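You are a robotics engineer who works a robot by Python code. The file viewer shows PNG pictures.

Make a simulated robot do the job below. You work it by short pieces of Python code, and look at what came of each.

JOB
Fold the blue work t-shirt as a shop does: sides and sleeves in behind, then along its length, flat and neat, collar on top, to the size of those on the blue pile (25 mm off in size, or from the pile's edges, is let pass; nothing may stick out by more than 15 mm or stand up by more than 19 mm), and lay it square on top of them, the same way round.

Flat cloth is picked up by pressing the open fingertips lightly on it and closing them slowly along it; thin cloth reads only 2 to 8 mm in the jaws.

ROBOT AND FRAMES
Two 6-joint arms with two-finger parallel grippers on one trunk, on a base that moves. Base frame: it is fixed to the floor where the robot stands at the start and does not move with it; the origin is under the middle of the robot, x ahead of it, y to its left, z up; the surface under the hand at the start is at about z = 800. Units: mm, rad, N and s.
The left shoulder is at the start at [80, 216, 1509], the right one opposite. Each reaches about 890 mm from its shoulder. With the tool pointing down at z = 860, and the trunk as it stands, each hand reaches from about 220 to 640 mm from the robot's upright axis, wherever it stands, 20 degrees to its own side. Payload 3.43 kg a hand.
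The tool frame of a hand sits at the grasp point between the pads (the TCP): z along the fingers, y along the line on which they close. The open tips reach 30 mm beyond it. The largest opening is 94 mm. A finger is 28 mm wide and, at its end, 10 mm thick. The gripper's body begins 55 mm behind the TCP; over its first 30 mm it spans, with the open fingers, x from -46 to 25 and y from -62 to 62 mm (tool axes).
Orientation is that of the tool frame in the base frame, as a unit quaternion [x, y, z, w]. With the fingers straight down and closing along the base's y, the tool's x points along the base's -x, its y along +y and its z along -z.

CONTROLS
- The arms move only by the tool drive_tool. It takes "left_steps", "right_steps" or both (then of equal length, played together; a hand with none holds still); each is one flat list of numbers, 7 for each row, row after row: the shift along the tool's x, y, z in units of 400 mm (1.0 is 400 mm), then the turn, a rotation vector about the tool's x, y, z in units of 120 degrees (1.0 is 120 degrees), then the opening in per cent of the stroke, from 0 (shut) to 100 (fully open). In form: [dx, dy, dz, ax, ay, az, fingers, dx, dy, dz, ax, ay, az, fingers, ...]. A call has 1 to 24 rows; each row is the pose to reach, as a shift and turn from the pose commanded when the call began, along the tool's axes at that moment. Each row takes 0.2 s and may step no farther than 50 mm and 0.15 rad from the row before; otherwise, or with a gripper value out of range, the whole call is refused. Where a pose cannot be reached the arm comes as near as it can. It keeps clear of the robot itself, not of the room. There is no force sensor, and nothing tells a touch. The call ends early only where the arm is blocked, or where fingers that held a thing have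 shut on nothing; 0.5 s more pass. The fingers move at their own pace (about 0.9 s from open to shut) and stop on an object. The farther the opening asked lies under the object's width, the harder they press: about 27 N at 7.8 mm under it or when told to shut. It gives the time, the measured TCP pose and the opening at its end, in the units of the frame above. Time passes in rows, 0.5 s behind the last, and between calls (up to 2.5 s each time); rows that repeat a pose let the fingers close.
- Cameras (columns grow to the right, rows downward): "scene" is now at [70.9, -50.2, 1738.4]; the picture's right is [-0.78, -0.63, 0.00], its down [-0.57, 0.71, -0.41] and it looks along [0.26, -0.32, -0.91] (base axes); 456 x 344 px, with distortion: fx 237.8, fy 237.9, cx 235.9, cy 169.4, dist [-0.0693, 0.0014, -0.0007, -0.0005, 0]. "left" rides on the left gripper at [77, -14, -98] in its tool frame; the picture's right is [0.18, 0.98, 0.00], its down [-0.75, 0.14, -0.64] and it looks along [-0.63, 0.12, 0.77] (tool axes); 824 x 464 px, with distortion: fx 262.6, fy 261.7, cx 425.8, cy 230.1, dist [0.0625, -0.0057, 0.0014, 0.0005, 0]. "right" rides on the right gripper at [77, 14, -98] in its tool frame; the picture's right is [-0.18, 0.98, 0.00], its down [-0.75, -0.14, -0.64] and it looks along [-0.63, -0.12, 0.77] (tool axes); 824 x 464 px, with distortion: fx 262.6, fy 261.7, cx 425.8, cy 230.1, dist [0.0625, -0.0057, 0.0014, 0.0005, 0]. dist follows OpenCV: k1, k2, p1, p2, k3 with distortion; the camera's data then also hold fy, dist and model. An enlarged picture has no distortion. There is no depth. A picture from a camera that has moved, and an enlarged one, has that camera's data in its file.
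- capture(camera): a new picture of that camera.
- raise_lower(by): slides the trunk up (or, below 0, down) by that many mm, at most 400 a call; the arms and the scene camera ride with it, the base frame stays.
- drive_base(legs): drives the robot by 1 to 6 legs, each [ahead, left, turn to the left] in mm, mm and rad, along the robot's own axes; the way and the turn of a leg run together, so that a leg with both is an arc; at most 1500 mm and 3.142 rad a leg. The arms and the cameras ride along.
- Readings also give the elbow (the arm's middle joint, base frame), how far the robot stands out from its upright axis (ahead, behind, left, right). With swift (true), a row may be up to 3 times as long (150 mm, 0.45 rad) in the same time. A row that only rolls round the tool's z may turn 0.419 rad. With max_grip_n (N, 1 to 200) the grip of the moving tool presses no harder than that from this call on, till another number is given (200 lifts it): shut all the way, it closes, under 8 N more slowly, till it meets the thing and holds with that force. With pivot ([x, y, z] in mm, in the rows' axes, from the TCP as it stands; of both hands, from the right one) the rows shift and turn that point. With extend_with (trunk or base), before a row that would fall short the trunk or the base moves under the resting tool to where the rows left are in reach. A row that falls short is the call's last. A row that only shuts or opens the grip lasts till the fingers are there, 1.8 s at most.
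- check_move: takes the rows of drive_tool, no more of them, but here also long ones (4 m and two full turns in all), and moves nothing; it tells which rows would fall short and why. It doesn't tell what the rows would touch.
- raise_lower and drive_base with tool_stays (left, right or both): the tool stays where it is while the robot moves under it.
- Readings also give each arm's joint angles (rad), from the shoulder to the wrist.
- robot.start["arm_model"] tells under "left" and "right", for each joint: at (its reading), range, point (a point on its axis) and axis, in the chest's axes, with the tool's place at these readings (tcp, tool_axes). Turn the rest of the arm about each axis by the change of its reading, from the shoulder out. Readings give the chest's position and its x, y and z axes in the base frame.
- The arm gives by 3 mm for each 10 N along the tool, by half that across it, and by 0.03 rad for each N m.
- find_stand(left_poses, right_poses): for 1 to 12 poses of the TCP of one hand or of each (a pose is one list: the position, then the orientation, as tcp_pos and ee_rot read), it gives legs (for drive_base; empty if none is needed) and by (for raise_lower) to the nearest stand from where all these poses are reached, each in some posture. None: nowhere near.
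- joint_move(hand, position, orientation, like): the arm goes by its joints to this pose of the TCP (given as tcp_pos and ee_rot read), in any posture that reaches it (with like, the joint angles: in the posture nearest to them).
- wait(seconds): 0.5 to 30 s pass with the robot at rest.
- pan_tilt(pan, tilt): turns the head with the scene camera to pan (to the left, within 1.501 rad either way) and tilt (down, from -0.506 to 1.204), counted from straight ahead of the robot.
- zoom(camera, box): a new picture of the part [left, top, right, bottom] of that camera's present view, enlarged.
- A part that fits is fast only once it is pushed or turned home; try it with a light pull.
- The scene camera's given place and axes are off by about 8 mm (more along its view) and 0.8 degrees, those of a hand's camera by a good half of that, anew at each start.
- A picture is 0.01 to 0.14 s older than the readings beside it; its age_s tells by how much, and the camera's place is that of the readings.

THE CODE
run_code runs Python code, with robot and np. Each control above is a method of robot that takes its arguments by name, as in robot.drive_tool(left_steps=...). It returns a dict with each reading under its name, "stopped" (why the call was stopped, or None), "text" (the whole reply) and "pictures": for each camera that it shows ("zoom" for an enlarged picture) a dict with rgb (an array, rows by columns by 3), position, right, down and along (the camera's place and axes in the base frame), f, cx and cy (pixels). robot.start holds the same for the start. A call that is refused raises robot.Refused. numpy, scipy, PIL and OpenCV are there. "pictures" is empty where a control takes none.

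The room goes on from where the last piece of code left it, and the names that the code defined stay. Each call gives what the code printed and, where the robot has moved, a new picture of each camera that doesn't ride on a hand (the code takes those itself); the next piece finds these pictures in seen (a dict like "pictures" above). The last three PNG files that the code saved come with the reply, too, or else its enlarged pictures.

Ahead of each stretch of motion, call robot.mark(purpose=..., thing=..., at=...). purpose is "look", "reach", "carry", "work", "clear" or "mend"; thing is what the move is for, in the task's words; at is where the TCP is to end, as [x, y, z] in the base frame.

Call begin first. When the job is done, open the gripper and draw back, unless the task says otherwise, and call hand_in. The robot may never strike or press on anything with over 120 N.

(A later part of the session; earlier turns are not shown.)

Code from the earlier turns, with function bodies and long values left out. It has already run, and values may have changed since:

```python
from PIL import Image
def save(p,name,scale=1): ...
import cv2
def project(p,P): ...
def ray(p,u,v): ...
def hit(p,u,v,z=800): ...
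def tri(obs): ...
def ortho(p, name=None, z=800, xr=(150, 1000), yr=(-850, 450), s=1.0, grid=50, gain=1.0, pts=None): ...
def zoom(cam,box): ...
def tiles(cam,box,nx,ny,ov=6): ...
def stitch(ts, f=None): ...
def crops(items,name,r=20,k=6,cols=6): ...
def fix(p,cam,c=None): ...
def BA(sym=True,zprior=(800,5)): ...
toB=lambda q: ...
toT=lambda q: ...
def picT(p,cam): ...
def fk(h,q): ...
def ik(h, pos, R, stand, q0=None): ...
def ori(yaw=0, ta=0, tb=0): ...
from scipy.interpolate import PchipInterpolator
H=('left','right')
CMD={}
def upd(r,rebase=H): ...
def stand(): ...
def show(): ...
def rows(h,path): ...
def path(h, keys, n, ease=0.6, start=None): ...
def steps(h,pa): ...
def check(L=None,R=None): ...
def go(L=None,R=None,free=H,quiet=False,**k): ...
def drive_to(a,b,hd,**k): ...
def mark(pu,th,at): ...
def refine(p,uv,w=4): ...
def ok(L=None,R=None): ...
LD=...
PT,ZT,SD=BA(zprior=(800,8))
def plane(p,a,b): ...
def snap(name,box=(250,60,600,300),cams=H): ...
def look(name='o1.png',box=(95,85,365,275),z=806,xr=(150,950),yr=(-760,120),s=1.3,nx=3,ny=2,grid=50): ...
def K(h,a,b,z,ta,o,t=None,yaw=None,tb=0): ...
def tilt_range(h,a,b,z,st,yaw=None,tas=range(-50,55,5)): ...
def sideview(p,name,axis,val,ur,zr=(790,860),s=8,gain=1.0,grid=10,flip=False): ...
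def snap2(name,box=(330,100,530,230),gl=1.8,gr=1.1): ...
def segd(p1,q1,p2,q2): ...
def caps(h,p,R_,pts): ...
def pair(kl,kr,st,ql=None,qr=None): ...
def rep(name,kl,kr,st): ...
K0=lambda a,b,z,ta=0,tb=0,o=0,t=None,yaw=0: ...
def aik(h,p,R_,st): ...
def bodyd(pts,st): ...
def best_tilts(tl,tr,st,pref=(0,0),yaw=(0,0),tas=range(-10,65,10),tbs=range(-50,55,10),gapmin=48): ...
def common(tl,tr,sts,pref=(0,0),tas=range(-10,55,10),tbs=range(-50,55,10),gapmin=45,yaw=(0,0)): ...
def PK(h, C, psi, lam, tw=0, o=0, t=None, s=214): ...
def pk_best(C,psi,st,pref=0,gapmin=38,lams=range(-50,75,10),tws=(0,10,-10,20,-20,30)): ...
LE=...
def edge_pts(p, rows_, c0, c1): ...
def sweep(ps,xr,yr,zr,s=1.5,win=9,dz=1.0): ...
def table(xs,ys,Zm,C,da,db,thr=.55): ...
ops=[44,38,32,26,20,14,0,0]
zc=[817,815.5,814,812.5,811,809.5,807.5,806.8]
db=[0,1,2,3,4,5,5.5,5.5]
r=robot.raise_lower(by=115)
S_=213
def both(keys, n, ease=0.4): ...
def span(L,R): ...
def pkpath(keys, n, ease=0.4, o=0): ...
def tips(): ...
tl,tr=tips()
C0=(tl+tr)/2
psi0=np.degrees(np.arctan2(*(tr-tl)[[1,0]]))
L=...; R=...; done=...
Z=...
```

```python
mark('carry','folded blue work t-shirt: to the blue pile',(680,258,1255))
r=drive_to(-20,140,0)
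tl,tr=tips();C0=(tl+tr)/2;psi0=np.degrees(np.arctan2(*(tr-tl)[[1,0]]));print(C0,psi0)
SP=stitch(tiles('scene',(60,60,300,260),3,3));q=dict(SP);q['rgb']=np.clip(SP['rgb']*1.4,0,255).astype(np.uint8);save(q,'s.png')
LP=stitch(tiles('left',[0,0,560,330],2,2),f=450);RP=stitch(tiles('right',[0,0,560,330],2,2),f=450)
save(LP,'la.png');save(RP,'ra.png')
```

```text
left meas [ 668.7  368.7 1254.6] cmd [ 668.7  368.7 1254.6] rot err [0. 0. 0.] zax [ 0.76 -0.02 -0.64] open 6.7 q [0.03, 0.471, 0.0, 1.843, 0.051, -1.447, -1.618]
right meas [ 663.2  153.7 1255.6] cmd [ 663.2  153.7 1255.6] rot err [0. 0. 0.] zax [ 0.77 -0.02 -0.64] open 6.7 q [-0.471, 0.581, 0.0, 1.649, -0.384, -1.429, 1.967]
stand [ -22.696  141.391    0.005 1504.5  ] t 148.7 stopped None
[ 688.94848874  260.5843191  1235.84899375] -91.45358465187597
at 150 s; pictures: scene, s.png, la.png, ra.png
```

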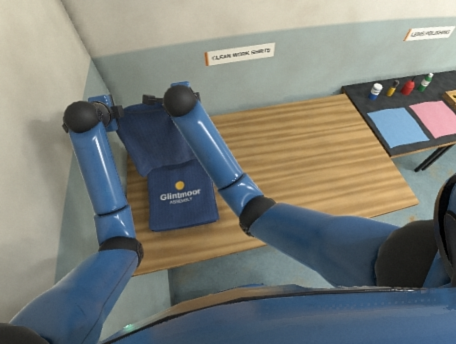

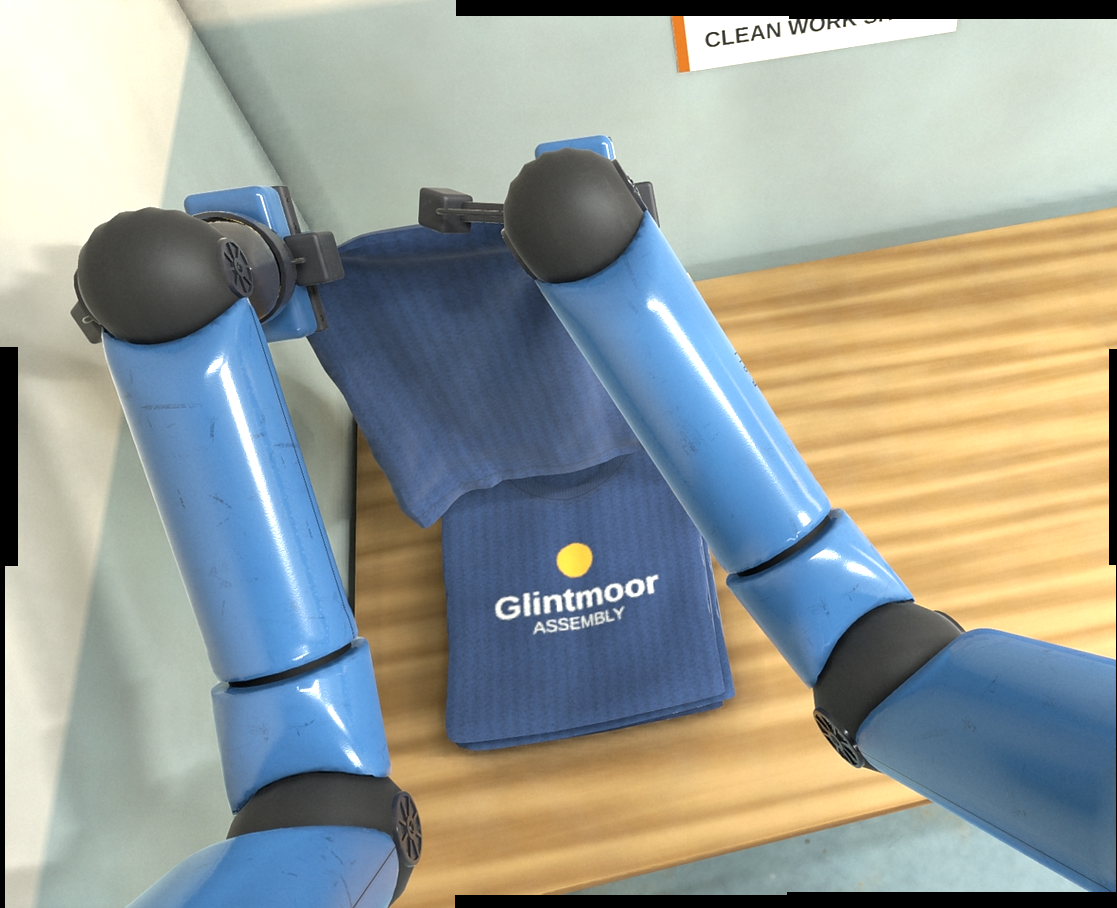

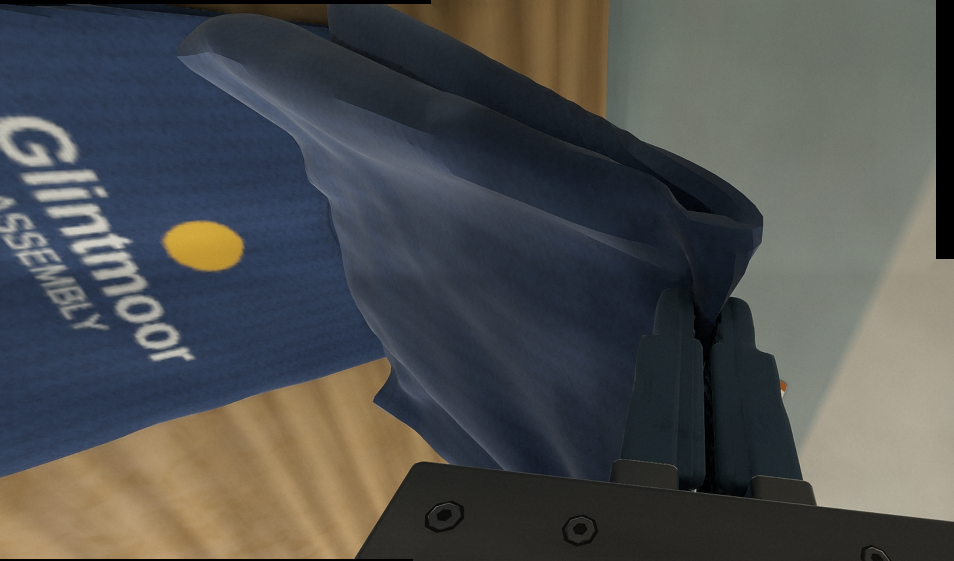

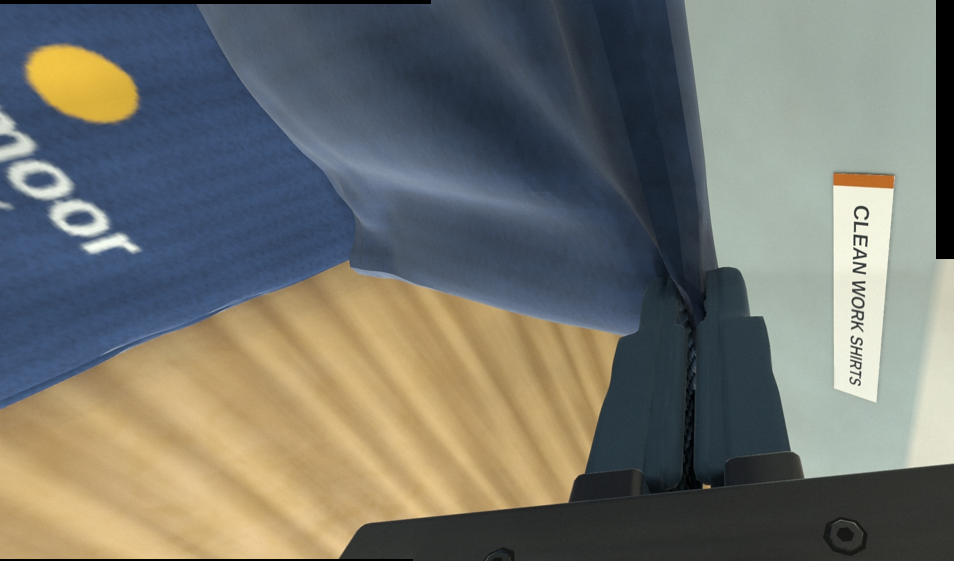

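```python
sp,lp,rp=picT(SP,'scene'),picT(LP,'left'),picT(RP,'right')
print('hem left corner',tri([(sp,425,527),(lp,177,55)]))
print('hem right corner',tri([(lp,373,401),(rp,350,266)]))
print('dot',tri([(sp,574,559.5),(lp,203,246),(rp,82,83)]),toT(PT['dot']))
print('front left bottom at b=395',[ (lambda d:(lp['position']+d*(395-lp['position'][1])/d[1]).round())(ray(lp,u,v)) for u,v in((328,10),(330,30),(400,30),(600,115),(762,220))])
ortho(sp,'o1.png',z=850,xr=(380,850),yr=(80,480),s=2,grid=25,gain=1.3)
```

```text
hem left corner (array([631.09093839, 392.23465715, 940.35196308]), [np.float64(1.0360545865778925), np.float64(1.0360545865778306)])
hem right corner (array([650.10677841, 135.3233306 , 931.30888264]), [np.float64(1.4662590903337986), np.float64(1.4662590903336261)])
dot (array([605.50772309, 264.01609843, 860.62407928]), [np.float64(1.5595524652374693), np.float64(1.6207441432592553), np.float64(1.8752536828959363)]) [610.12866021 263.85145813 854.10949139]
front left bottom at b=395 [array([771., 395., 726.]), array([732., 395., 841.]), array([793., 395., 813.]), array([ 779.,  395., 1083.]), array([ 735.,  395., 1227.])]
at 150 s; pictures: o1.png
```

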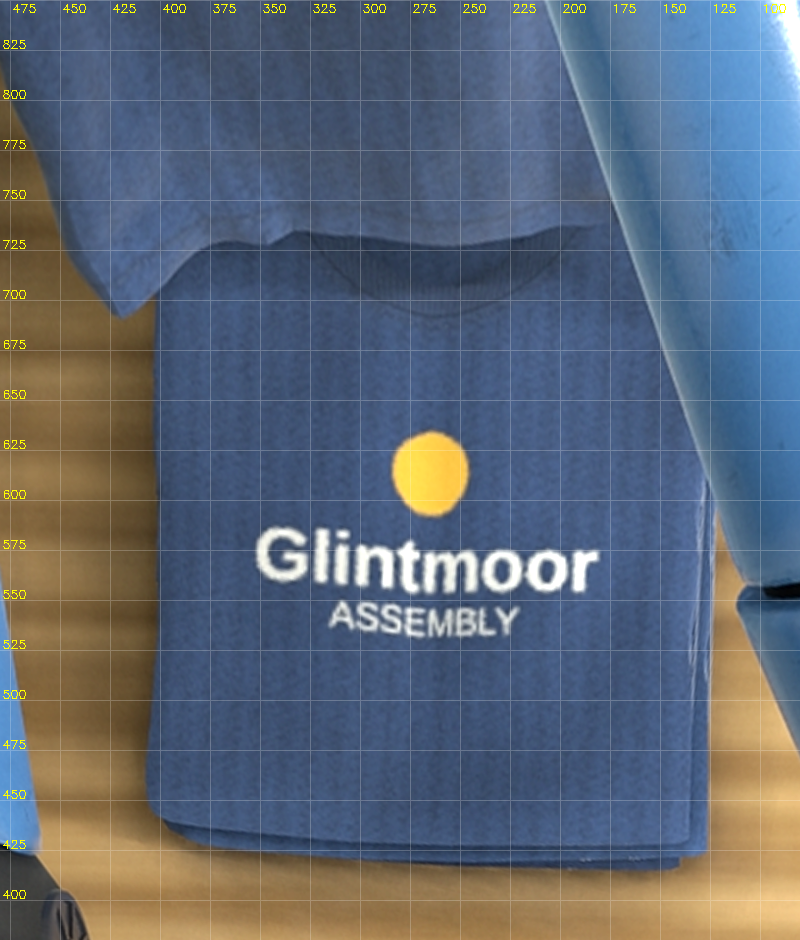

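```python
st=stand();st[3]-=103
for C,pf in(((850,262,1133),52),((740,263,1120),45),((620,265,1025),45),((520,266,930),50),((450,267,866),55)):
    print(C,pk_best(C,-91.5,st,pf,lams=range(20,75,5),tws=(0,)))
done=False
for aa,lam in ((855,55),(848,57),(840,58)):
    L,R=pkpath([(0,*C0,psi0,50,0,50,0),(1,aa,260,1236,-91.5,lam,0,lam,0)],14,ease=.9)
    if ok(L,R): go(L,R);done=True;break
if done:
    r=robot.raise_lower(by=-103);upd(r);show();print(tips())
    SP=stitch(tiles('scene',(100,70,260,250),2,2));q=dict(SP);q['rgb']=np.clip(SP['rgb']*1.4,0,255).astype(np.uint8);save(q,'s.png',1.3)
    zs=snap2('h.png',box=(0,0,560,330),gl=1.6,gr=1.6)
```

```text
(850, 262, 1133) ((50, 0), (50, 0), 44)
(740, 263, 1120) ((45, 0), (45, 0), 44)
(620, 265, 1025) ((45, 0), (45, 0), 44)
(520, 266, 930) ((50, 0), (50, 0), 44)
(450, 267, 866) ((55, 0), (55, 0), 44)
[('left', 22.0, 0.012), ('right', 22.0, 0.012)] every row is in reach
left meas [ 832.3  368.7 1253.1] cmd [ 833.2  367.1 1253.2] rot err [-0.003  0.    -0.002] zax [ 0.82 -0.03 -0.57] open 6.7 q [0.017, 0.857, 0.0, 1.072, 0.054, -0.969, -1.627]
right meas [ 826.9  155.5 1253.5] cmd [ 827.6  154.2 1253.2] rot err [-0.002  0.006  0.001] zax [ 0.82 -0.02 -0.58] open 6.7 q [-0.361, 1.004, 0.0, 0.78, -0.408, -0.908, 2.065]
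stand [ -22.623  144.135    0.005 1504.5  ] t 153.9 stopped None
left meas [ 832.3  368.6 1151.2] cmd [ 832.3  368.6 1151.2] rot err [0. 0. 0.] zax [ 0.82 -0.03 -0.57] open 6.7 q [0.017, 0.857, 0.0, 1.07, 0.054, -0.969, -1.627]
right meas [ 826.8  156.  1151.7] cmd [ 826.8  156.  1151.7] rot err [0. 0. 0.] zax [ 0.82 -0.02 -0.58] open 6.7 q [-0.361, 1.005, 0.0, 0.778, -0.408, -0.908, 2.065]
stand [ -23.033  144.172    0.005 1401.7  ] t 156.0 stopped None
[array([ 856.9121839 ,  367.87107896, 1133.99307051]), array([ 851.32837596,  155.34342737, 1134.4393262 ])]
at 157 s; pictures: scene, s.png, h.png
```

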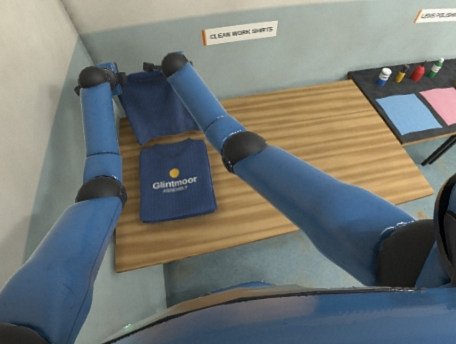

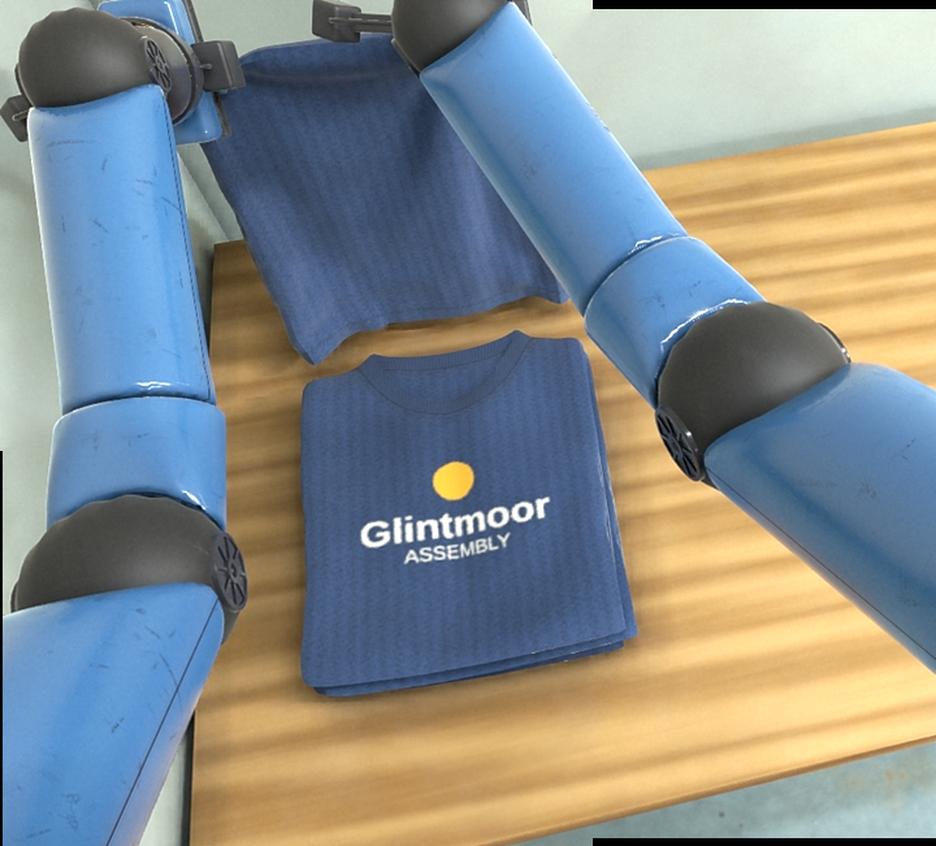

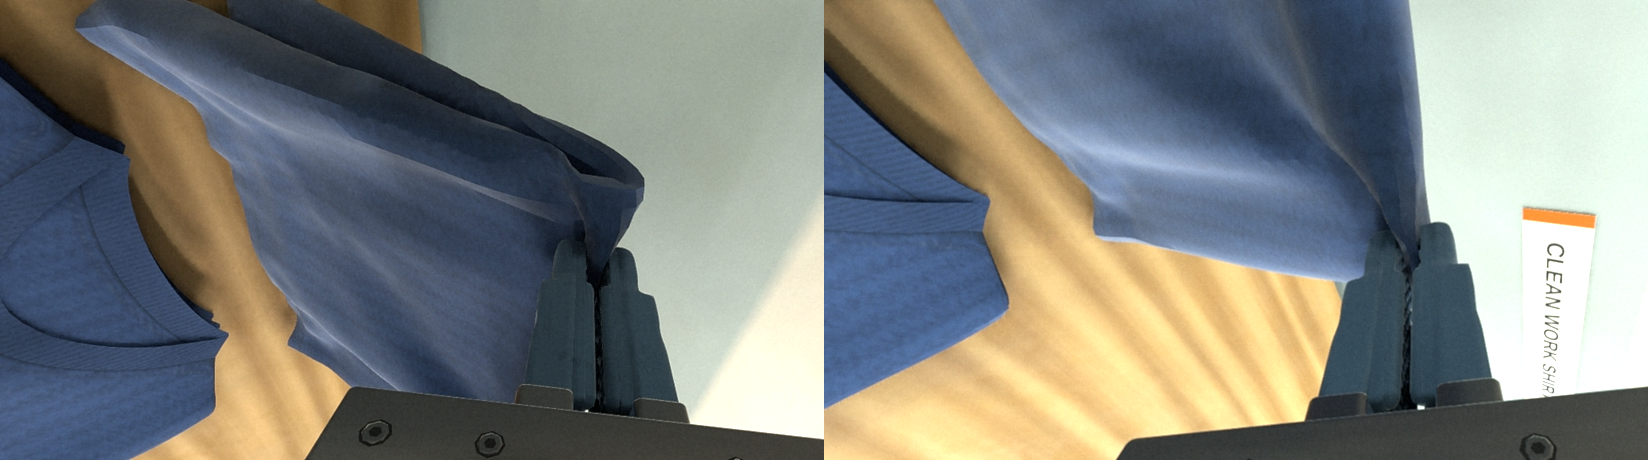

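```python
tl,tr=tips();C0=(tl+tr)/2;psi0=np.degrees(np.arctan2(*(tr-tl)[[1,0]]))
mark('carry','folded blue work t-shirt: lay it on the blue pile',(422,266,883))
done=False
for le in (55,50,45):
    L,R=pkpath([(0,*C0,psi0,55,0,55,0),(.25,745,261,1112,-91.5,48,0,48,0),(.56,625,263,1015,-91.5,48,0,48,0),(.84,525,265,928,-91.5,(le+48)/2,0,(le+48)/2,0),(1,472,266,886,-91.5,le,0,le,0)],24,ease=.7)
    if ok(L,R): go(L,R);done=True;break
def pile_look(name='o1.png',z=868):
    S=stitch(tiles('scene',(105,105,265,260),3,3));ortho(picT(S,'scene'),name,z=z,xr=(380,860),yr=(70,470),s=2,grid=25,gain=1.35);return S
if done:
    SP=pile_look();q=dict(SP);q['rgb']=np.clip(SP['rgb']*1.4,0,255).astype(np.uint8);save(q,'s.png')
    zs=snap2('h.png',box=(0,0,824,464),gl=1.4,gr=1.4)
```

```text
[('left', 37.3, 0.022), ('right', 37.3, 0.022)] every row is in reach
left meas [450.4 372.7 903.3] cmd [450.2 373.1 903.2] rot err [-0.004  0.005  0.003] zax [ 0.82 -0.02 -0.58] open 6.7 q [0.068, -0.353, 0.0, 1.957, 0.136, -0.654, -1.733]
right meas [445.  159.7 901.2] cmd [444.6 160.2 903.2] rot err [-0.004  0.002  0.002] zax [ 0.82 -0.02 -0.58] open 6.7 q [-0.815, -0.096, 0.0, 1.726, -0.791, -1.038, 2.616]
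stand [ -22.935  144.188    0.005 1401.7  ] t 162.4 stopped None
at 166 s; pictures: scene, o1.png, s.png, h.png
```

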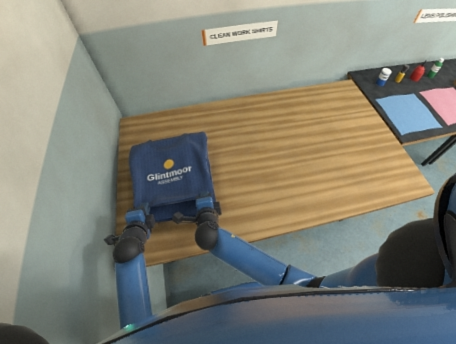

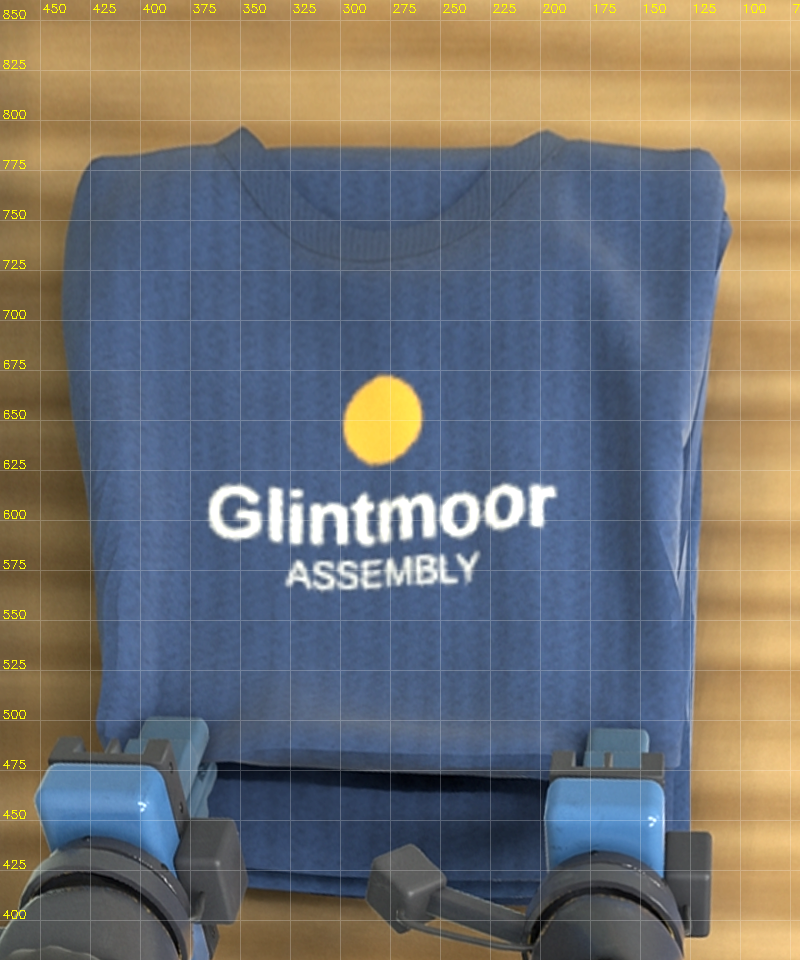

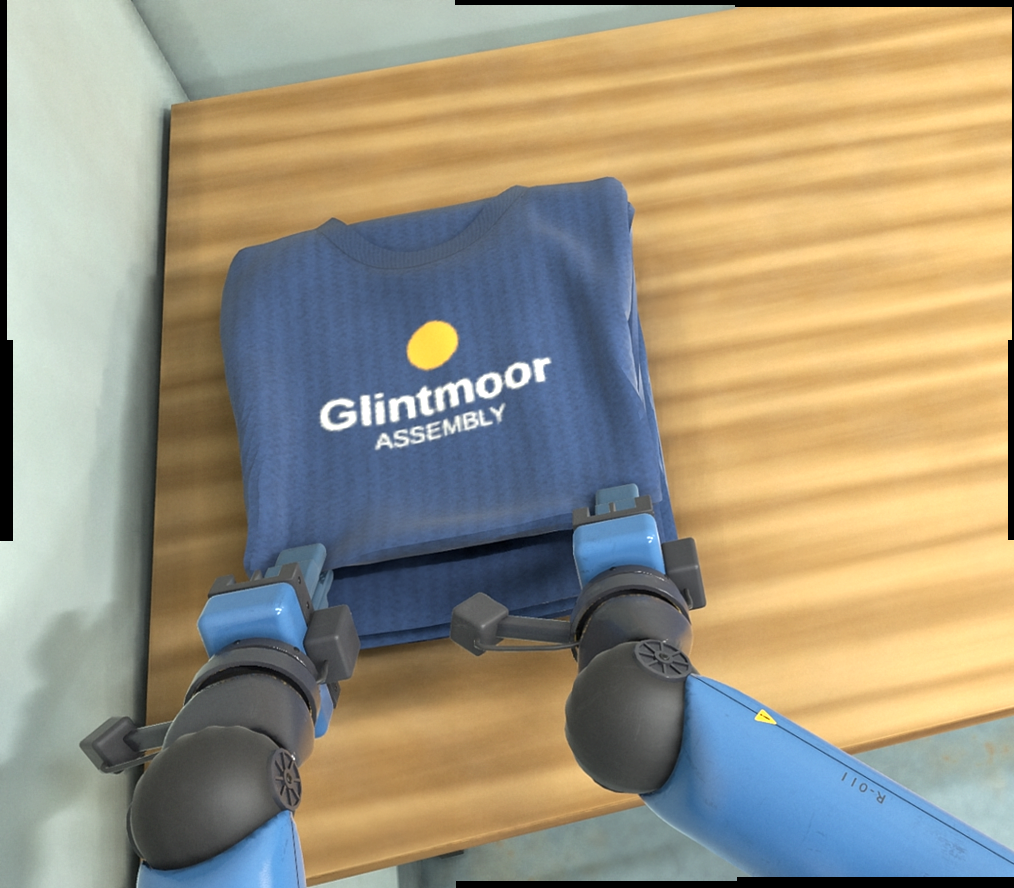

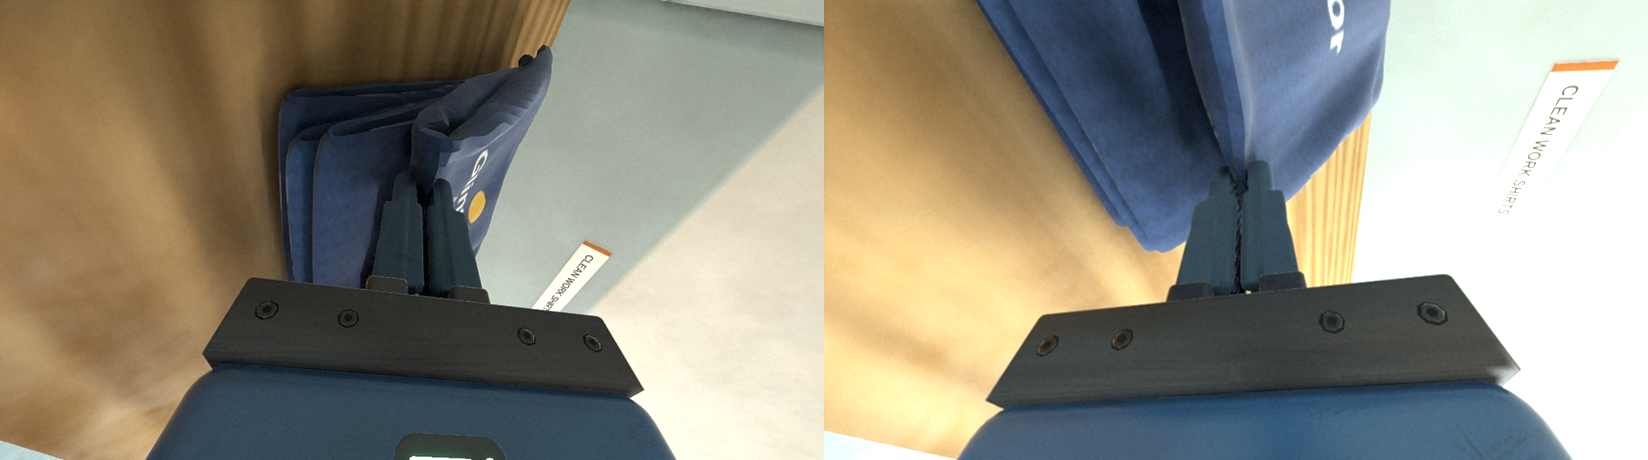

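```python
a=zoom('left',(440,20,580,120));b=zoom('left',(380,30,580,200))
Image.fromarray(np.hstack([np.clip(z['rgb']*2.2,0,255).astype(np.uint8) for z in (a,b)])).save('h.png')
a=zoom('scene',(120,130,170,205));b=zoom('scene',(180,122,230,197))
Image.fromarray(np.hstack([cv2.resize(np.clip(z['rgb']*1.6,0,255).astype(np.uint8),None,fx=2,fy=2,interpolation=cv2.INTER_CUBIC) for z in (a,b)])).save('s.png')
LQ=stitch(tiles('left',[260,20,600,260],2,2));RQ=stitch(tiles('right',[260,0,620,240],2,2))
q=dict(RQ);q['rgb']=np.clip(RQ['rgb']*1.5,0,255).astype(np.uint8);save(q,'ra.png',.7)
```

```text
at 166 s; pictures: h.png, s.png, ra.png
```

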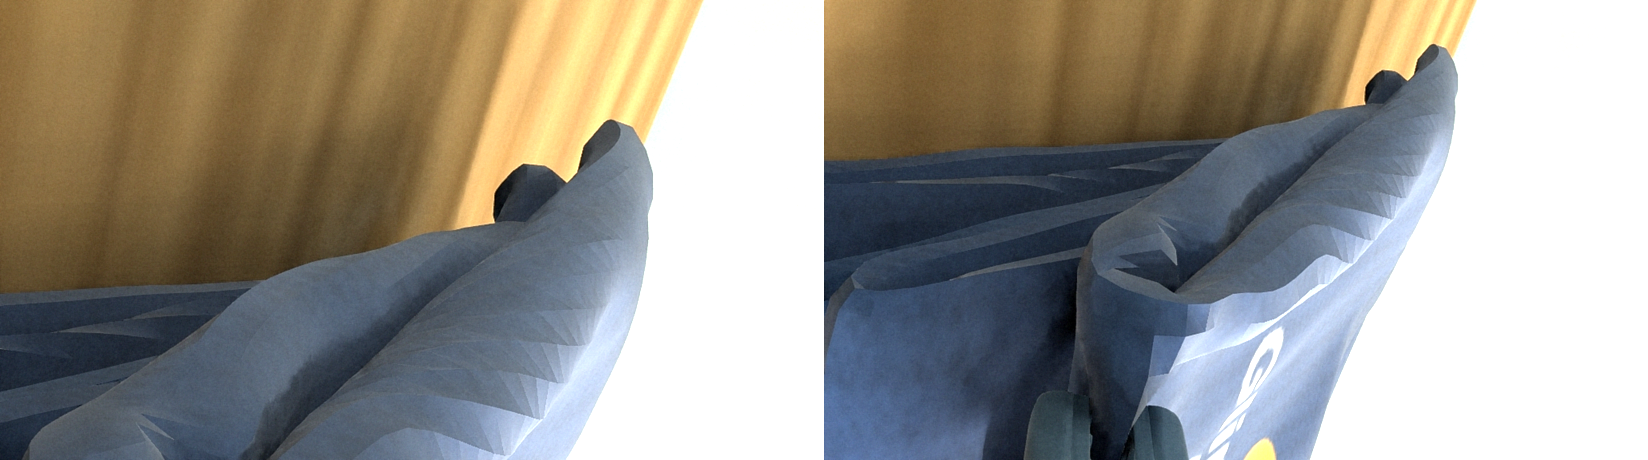

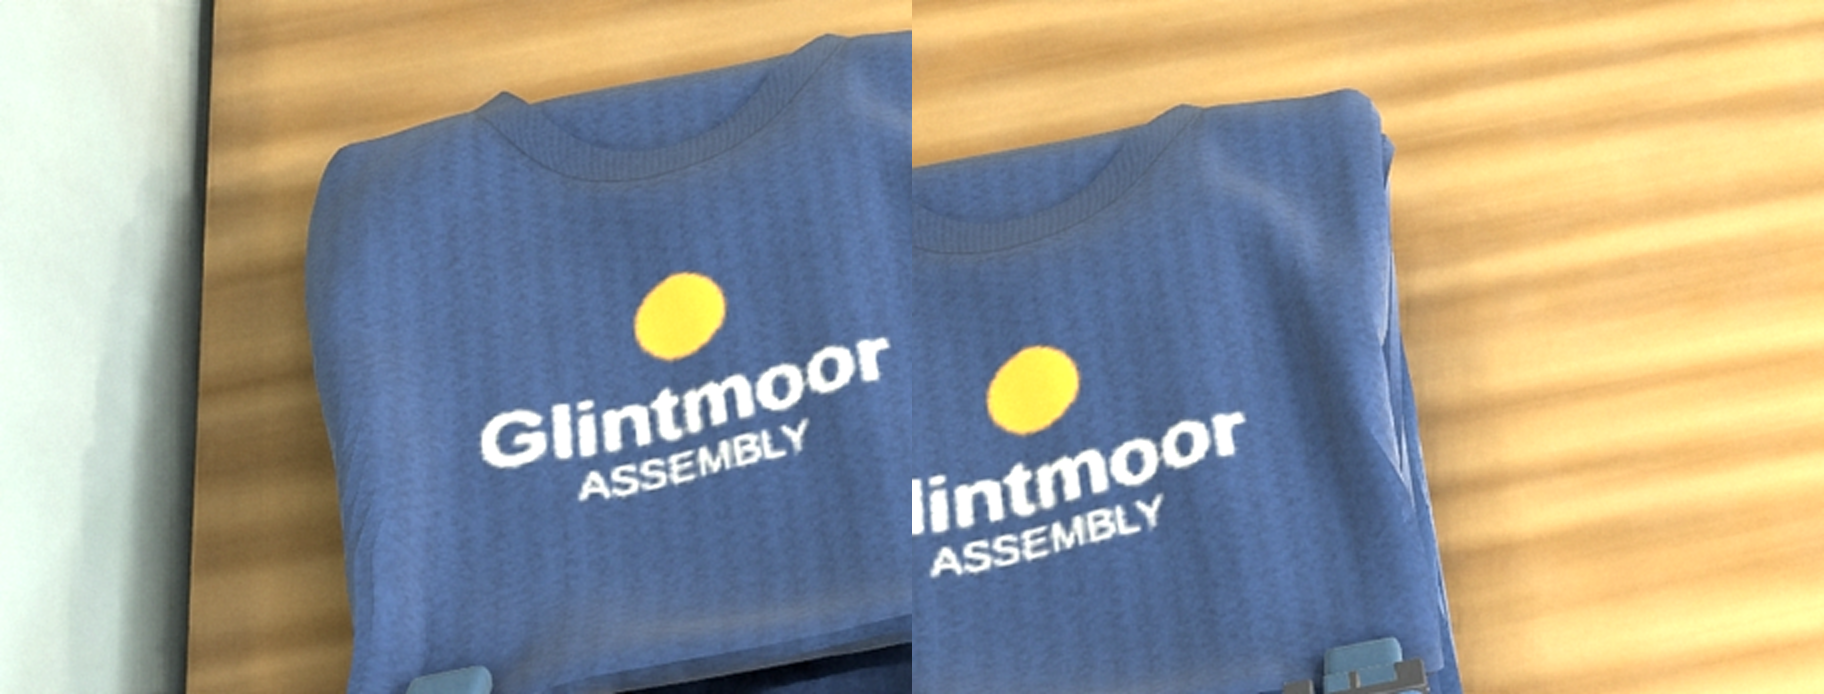

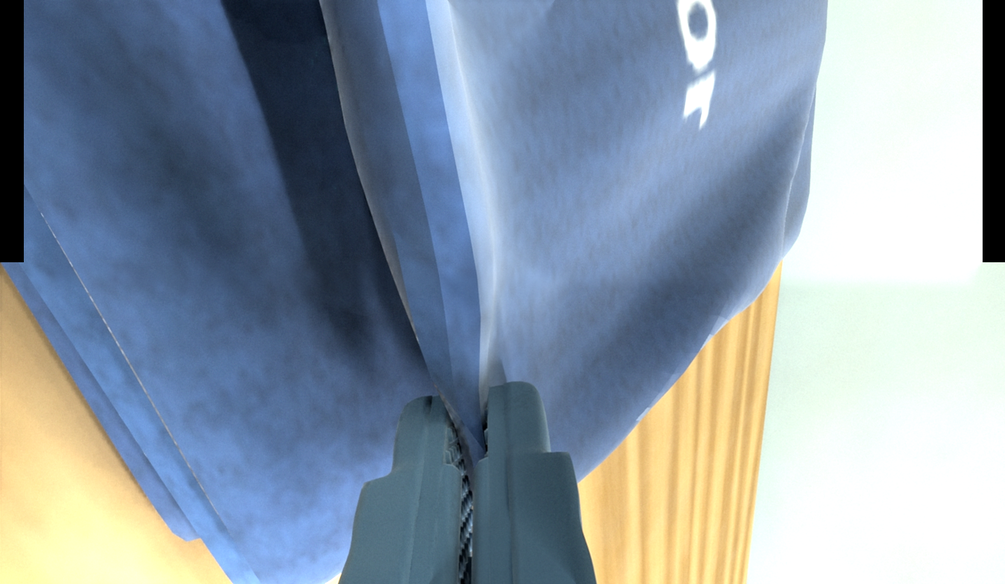

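```python
SPa=SP
tl,tr=tips();C0=(tl+tr)/2;psi0=np.degrees(np.arctan2(*(tr-tl)[[1,0]]))
done=False
for le in (55,50,45):
    L,R=pkpath([(0,*C0,psi0,55,0,55,0),(1,440,260,871,-91.5,le,0,le,0)],7,ease=.8)
    if ok(L,R): go(L,R);done=True;break
if done:
    SP=pile_look(z=878);q=dict(SP);q['rgb']=np.clip(SP['rgb']*1.4,0,255).astype(np.uint8);save(q,'s.png')
    zs=snap2('h.png',box=(300,0,680,260),gl=2,gr=1.4)
```

```text
[('left', 9.0, 0.007), ('right', 9.0, 0.004)] every row is in reach
left meas [418.2 366.6 887.7] cmd [418.2 367.1 888.2] rot err [ 0.001 -0.006  0.003] zax [ 0.82 -0.02 -0.57] open 6.9 q [0.047, -0.44, 0.0, 1.958, 0.117, -0.555, -1.716]
right meas [412.6 154.7 888.9] cmd [412.6 154.2 888.2] rot err [ 0.006 -0.003 -0.006] zax [ 0.82 -0.02 -0.57] open 6.7 q [-0.885, -0.161, 0.0, 1.747, -0.846, -1.059, 2.724]
stand [ -23.049  144.271    0.005 1401.7  ] t 168.0 stopped None
at 168 s; pictures: scene, o1.png, s.png, h.png
```

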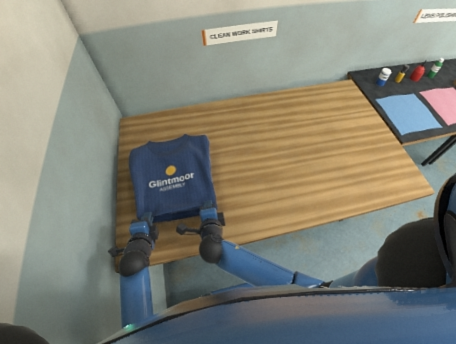

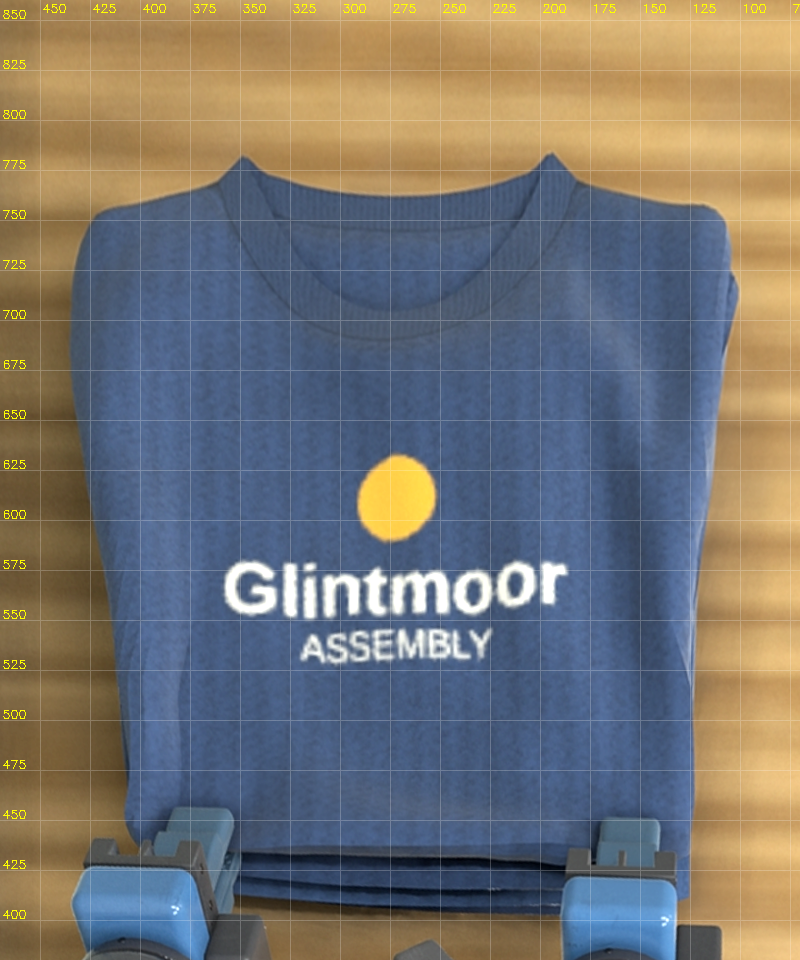

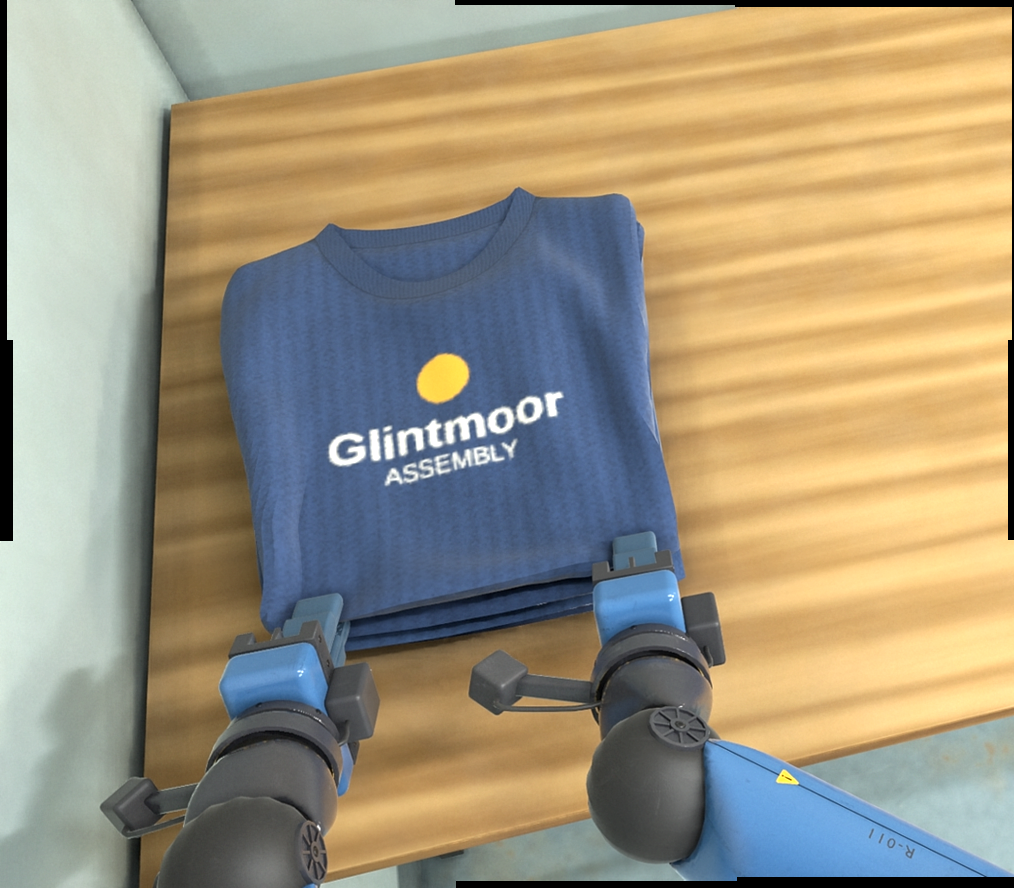

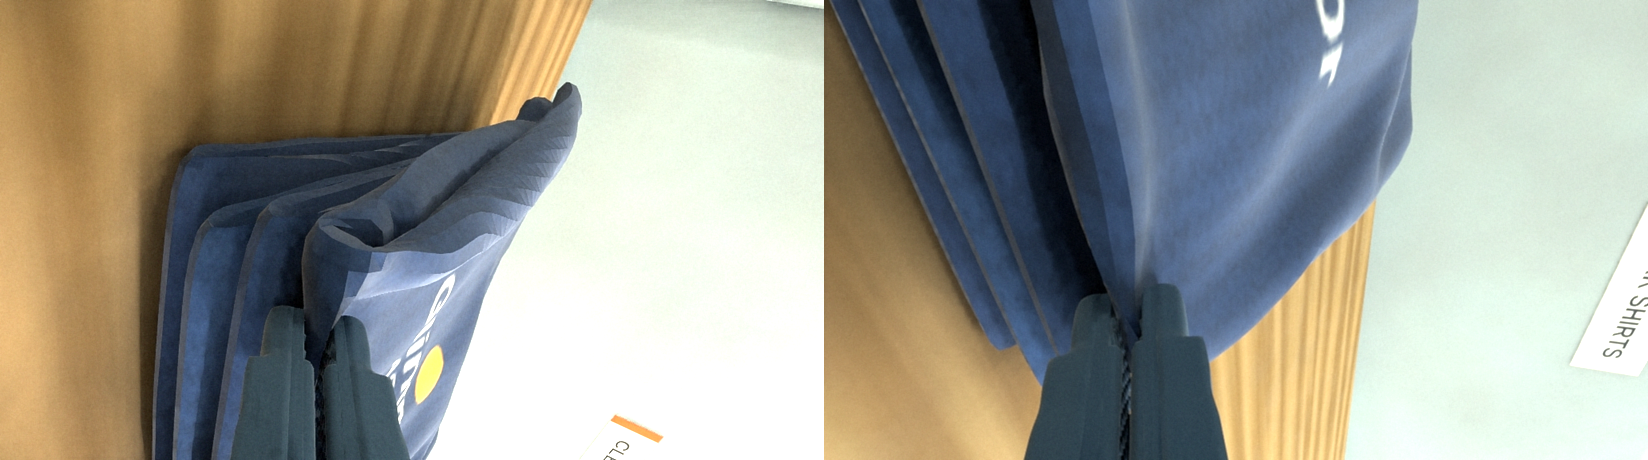

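```python
l=picT(LD,'left')
print('crate',[hit(l,u,v,0).round()[:2] for u,v in((270,460),(190,335),(205,525),(165,572))],[hit(l,u,v,300).round()[:2] for u,v in((270,460),(190,335))])
le_=picT(LE,'left');print('next table feet',[hit(le_,u,v,0).round()[:2] for u,v in((310,80),(280,20))])
for B in [(-10,-700,10,1505),(0,-720,20,1505),(20,-740,30,1505),(-20,-680,15,1505)]:
    st=np.array([B[0],B[1],np.radians(B[2]),B[3]]);print(B)
    for C,psi,pf in(((640,-620,1235),-91.5+B[2],50),((560,-680,1215),-35,45),((500,-700,1180),-5,35),((490,-650,1130),0,25),((485,-540,1020),0,15),((482,-430,910),0,5),((482,-350,830),0,0),((482,-350,830),0,20)):
        print('    ',C,psi,pk_best(C,psi,st,pf))
```

```text
crate [array([ -755., -1286.]), array([-756., -780.]), array([-1163., -1745.]), array([-1520., -2176.])] [array([-394., -867.]), array([-394., -515.])]
next table feet [array([  750., -2603.]), array([  597., -2665.])]
(-10, -700, 10, 1505)
     (640, -620, 1235) -81.5 ((50, 0), (50, 0), 44)
     (560, -680, 1215) -35 ((50, 10), (40, 0), 71)
     (500, -700, 1180) -5 ((-30, 20), (40, 0), 128)
     (490, -650, 1130) 0 ((-30, 10), (30, 0), 114)
     (485, -540, 1020) 0 ((10, 10), (10, 0), 48)
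     (482, -430, 910) 0 ((0, 0), (30, 20), 40)
     (482, -350, 830) 0 (None, 10, 0)
     (482, -350, 830) 0 (None, 10, 0)
(0, -720, 20, 1505)
     (640, -620, 1235) -71.5 ((50, 0), (50, 0), 44)
     (560, -680, 1215) -35 ((40, 20), (40, 0), 93)
     (500, -700, 1180) -5 ((-30, 20), (50, 0), 138)
     (490, -650, 1130) 0 ((-40, 10), (30, 0), 128)
     (485, -540, 1020) 0 ((10, 10), (10, 0), 57)
     (482, -430, 910) 0 ((0, 0), (30, 10), 50)
     (482, -350, 830) 0 (None, 10, 0)
     (482, -350, 830) 0 (None, 10, 0)
(20, -740, 30, 1505)
     (640, -620, 1235) -61.5 ((50, 0), (50, 0), 44)
     (560, -680, 1215) -35 ((30, 20), (40, 0), 95)
     (500, -700, 1180) -5 ((-30, 20), (50, 0), 131)
     (490, -650, 1130) 0 ((-40, 10), (40, 0), 138)
     (485, -540, 1020) 0 ((10, 10), (10, 0), 64)
     (482, -430, 910) 0 ((0, 0), (10, 0), 47)
     (482, -350, 830) 0 (None, 10, 0)
     (482, -350, 830) 0 (None, 10, 0)
(-20, -680, 15, 1505)
     (640, -620, 1235) -76.5 ((50, 0), (50, 0), 44)
     (560, -680, 1215) -35 ((50, 10), (40, 0), 60)
     (500, -700, 1180) -5 ((-40, 10), (50, 0), 127)
     (490, -650, 1130) 0 ((-30, 10), (30, 0), 102)
     (485, -540, 1020) 0 ((10, 10), (10, 0), 40)
     (482, -430, 910) 0 ((0, 0), (30, 10), 50)
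     (482, -350, 830) 0 (None, 10, 0)
     (482, -350, 830) 0 (None, 10, 0)
at 168 s; pictures: none, as the robot has not moved
```

```python
import itertools
def one(h,C,psi,st,pref,lams=range(-50,65,10),tws=(0,10,20,30)):
    c=[]
    for lam in lams:
        for tw in tws:
            p,R_,_=PK(h,C,psi,lam,tw);o=aik(h,p,R_,st)
            if o and o[0]>.05 and bodyd(o[1],st)>195: c.append((np.hypot(2*tw,.6*(lam-pref)),lam,tw))
    return min(c) if c else None
poses=[((500,-705,1165),-8),((495,-650,1110),0),((490,-540,1000),0),((490,-440,895),0),((490,-380,835),0)]
res=[]
for a,b,hd,cz in itertools.product((-20,20,60),(-640,-680,-720),(5,15,25),(1440,1470,1505)):
    st=np.array([a,b,np.radians(hd),cz]);o=[];good=True
    for C,psi in (poses[-1],poses[0]):
        for h in H:
            x=one(h,C,psi,st,0 if h=='left' else 25)
            if x is None: good=False;break
            o.append(x)
        if not good: break
    if good: res.append((sum(x[0] for x in o),(a,b,hd,cz),[x[1:] for x in o]))
res.sort()
for x in res[:8]: print(x)
for x in res[:3]:
    B=x[1];st=np.array([B[0],B[1],np.radians(B[2]),B[3]]);print(B,[pk_best(C,psi,st,10) for C,psi in poses])
```

```text
(np.float64(54.0), (60, -640, 15, 1470), [(0, 0), (30, 0), (-50, 0), (60, 0)])
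(np.float64(58.0), (-20, -640, 25, 1440), [(0, 0), (30, 0), (-50, 0), (50, 10)])
(np.float64(58.0), (20, -640, 25, 1470), [(0, 0), (20, 0), (-50, 0), (50, 10)])
(np.float64(58.0), (60, -640, 25, 1505), [(0, 0), (20, 0), (-50, 0), (50, 10)])
(np.float64(60.05551275463989), (20, -680, 25, 1440), [(0, 0), (30, 0), (-50, 10), (60, 0)])
(np.float64(60.05551275463989), (60, -680, 25, 1470), [(0, 0), (20, 0), (-50, 10), (60, 0)])
(np.float64(62.0), (60, -640, 25, 1470), [(0, 0), (20, 0), (-50, 0), (60, 10)])
(np.float64(66.05551275463989), (60, -680, 15, 1440), [(0, 0), (40, 0), (-50, 10), (60, 0)])
(60, -640, 15, 1470) [((-50, 0), (50, 10), 108), ((-40, 0), (50, 0), 115), ((0, 10), (10, 0), 68), ((10, 0), (10, 0), 44), ((10, 0), (30, 0), 54)]
(-20, -640, 25, 1440) [((-50, 0), (50, 10), 101), ((-40, 10), (40, 10), 94), ((-10, 10), (10, 0), 59), ((10, 0), (20, 0), 47), ((10, 0), (30, 0), 54)]
(20, -640, 25, 1470) [((-40, 10), (50, 10), 96), ((-40, 0), (50, 0), 99), ((-20, 0), (10, 0), 66), ((10, 0), (10, 0), 41), ((10, 0), (20, 0), 47)]
at 168 s; pictures: none, as the robot has not moved
```

```python
for B in [(20,-640,25,1470),(30,-660,25,1480),(50,-660,20,1480)]:
    st=np.array([B[0],B[1],np.radians(B[2]),B[3]]);print(B)
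    for C,psi,pf in(((590,-480,1205),-58,50),((560,-640,1195),-45,50),((535,-700,1165),-33,45),((520,-650,1110),-22,35),((505,-590,1050),-10,25),((497,-540,1000),-3,15),((492,-440,895),0,10),((490,-375,835),0,10)):
        print('    ',C,psi,pk_best(C,psi,st,pf,tws=(0,10,20,30,40)))
```

```text
(20, -640, 25, 1470)
     (590, -480, 1205) -58 ((50, 0), (50, 0), 44)
     (560, -640, 1195) -45 ((40, 30), (50, 0), 119)
     (535, -700, 1165) -33 ((0, 30), (50, 0), 129)
     (520, -650, 1110) -22 ((-30, 20), (40, 0), 141)
     (505, -590, 1050) -10 ((-20, 10), (20, 0), 97)
     (497, -540, 1000) -3 ((10, 10), (10, 0), 40)
     (492, -440, 895) 0 ((10, 0), (10, 0), 41)
     (490, -375, 835) 0 ((10, 0), (30, 0), 54)
(30, -660, 25, 1480)
     (590, -480, 1205) -58 ((50, 0), (50, 0), 44)
     (560, -640, 1195) -45 ((40, 20), (50, 0), 95)
     (535, -700, 1165) -33 ((10, 30), (50, 0), 125)
     (520, -650, 1110) -22 ((-30, 20), (40, 0), 141)
     (505, -590, 1050) -10 ((-20, 10), (20, 0), 100)
     (497, -540, 1000) -3 ((10, 10), (10, 0), 50)
     (492, -440, 895) 0 ((10, 0), (10, 0), 44)
     (490, -375, 835) 0 ((10, 0), (40, 10), 50)
(50, -660, 20, 1480)
     (590, -480, 1205) -58 ((50, 0), (50, 0), 44)
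     (560, -640, 1195) -45 ((40, 20), (50, 0), 95)
     (535, -700, 1165) -33 ((-30, 30), (50, 0), 144)
     (520, -650, 1110) -22 ((-30, 20), (40, 0), 141)
     (505, -590, 1050) -10 ((10, 20), (20, 0), 78)
     (497, -540, 1000) -3 ((10, 10), (10, 0), 54)
     (492, -440, 895) 0 ((10, 0), (10, 0), 44)
     (490, -375, 835) 0 ((10, 0), (40, 10), 50)
at 168 s; pictures: none, as the robot has not moved
```

```python
tl,tr=tips();C0=(tl+tr)/2;psi0=np.degrees(np.arctan2(*(tr-tl)[[1,0]]))
mark('mend','blue work t-shirt: back to the table, as its side folds opened',(560,-400,1250))
L,R=pkpath([(0,*C0,psi0,55,0,55,0),(.35,520,250,970,-91.5,48,0,48,0),(.7,600,215,1075,-90,48,0,48,0),(1,635,170,1150,-88,53,0,53,0)],16,ease=.6)
if ok(L,R):
    go(L,R,quiet=True)
    r=robot.raise_lower(by=78);upd(r)
    r=drive_to(30,-655,np.radians(25))
    tl,tr=tips();C0=(tl+tr)/2;psi0=np.degrees(np.arctan2(*(tr-tl)[[1,0]]));print(C0,psi0)
    zs=snap2('h.png',box=(0,0,824,464),gl=1.3,gr=1.3)
```

```text
[('left', 39.9, 0.026), ('right', 40.8, 0.026)] every row is in reach
left meas [ 546.5 -268.3 1244.5] cmd [ 546.5 -268.3 1244.5] rot err [0. 0. 0.] zax [ 0.71  0.35 -0.61] open 6.7 q [-0.234, 0.363, 0.0, 2.065, -0.202, -1.525, -1.405]
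right meas [ 641.  -456.3 1245.6] cmd [ 641.  -456.3 1245.6] rot err [0. 0. 0.] zax [ 0.71  0.36 -0.6 ] open 6.7 q [-0.312, 0.391, 0.0, 2.014, -0.223, -1.497, 1.759]
stand [  28.78  -650.657    0.438 1479.5  ] t 179.6 stopped None
[ 615.13855903 -351.572307   1226.93668699] -63.29071842096848
at 181 s; pictures: scene, h.png
```

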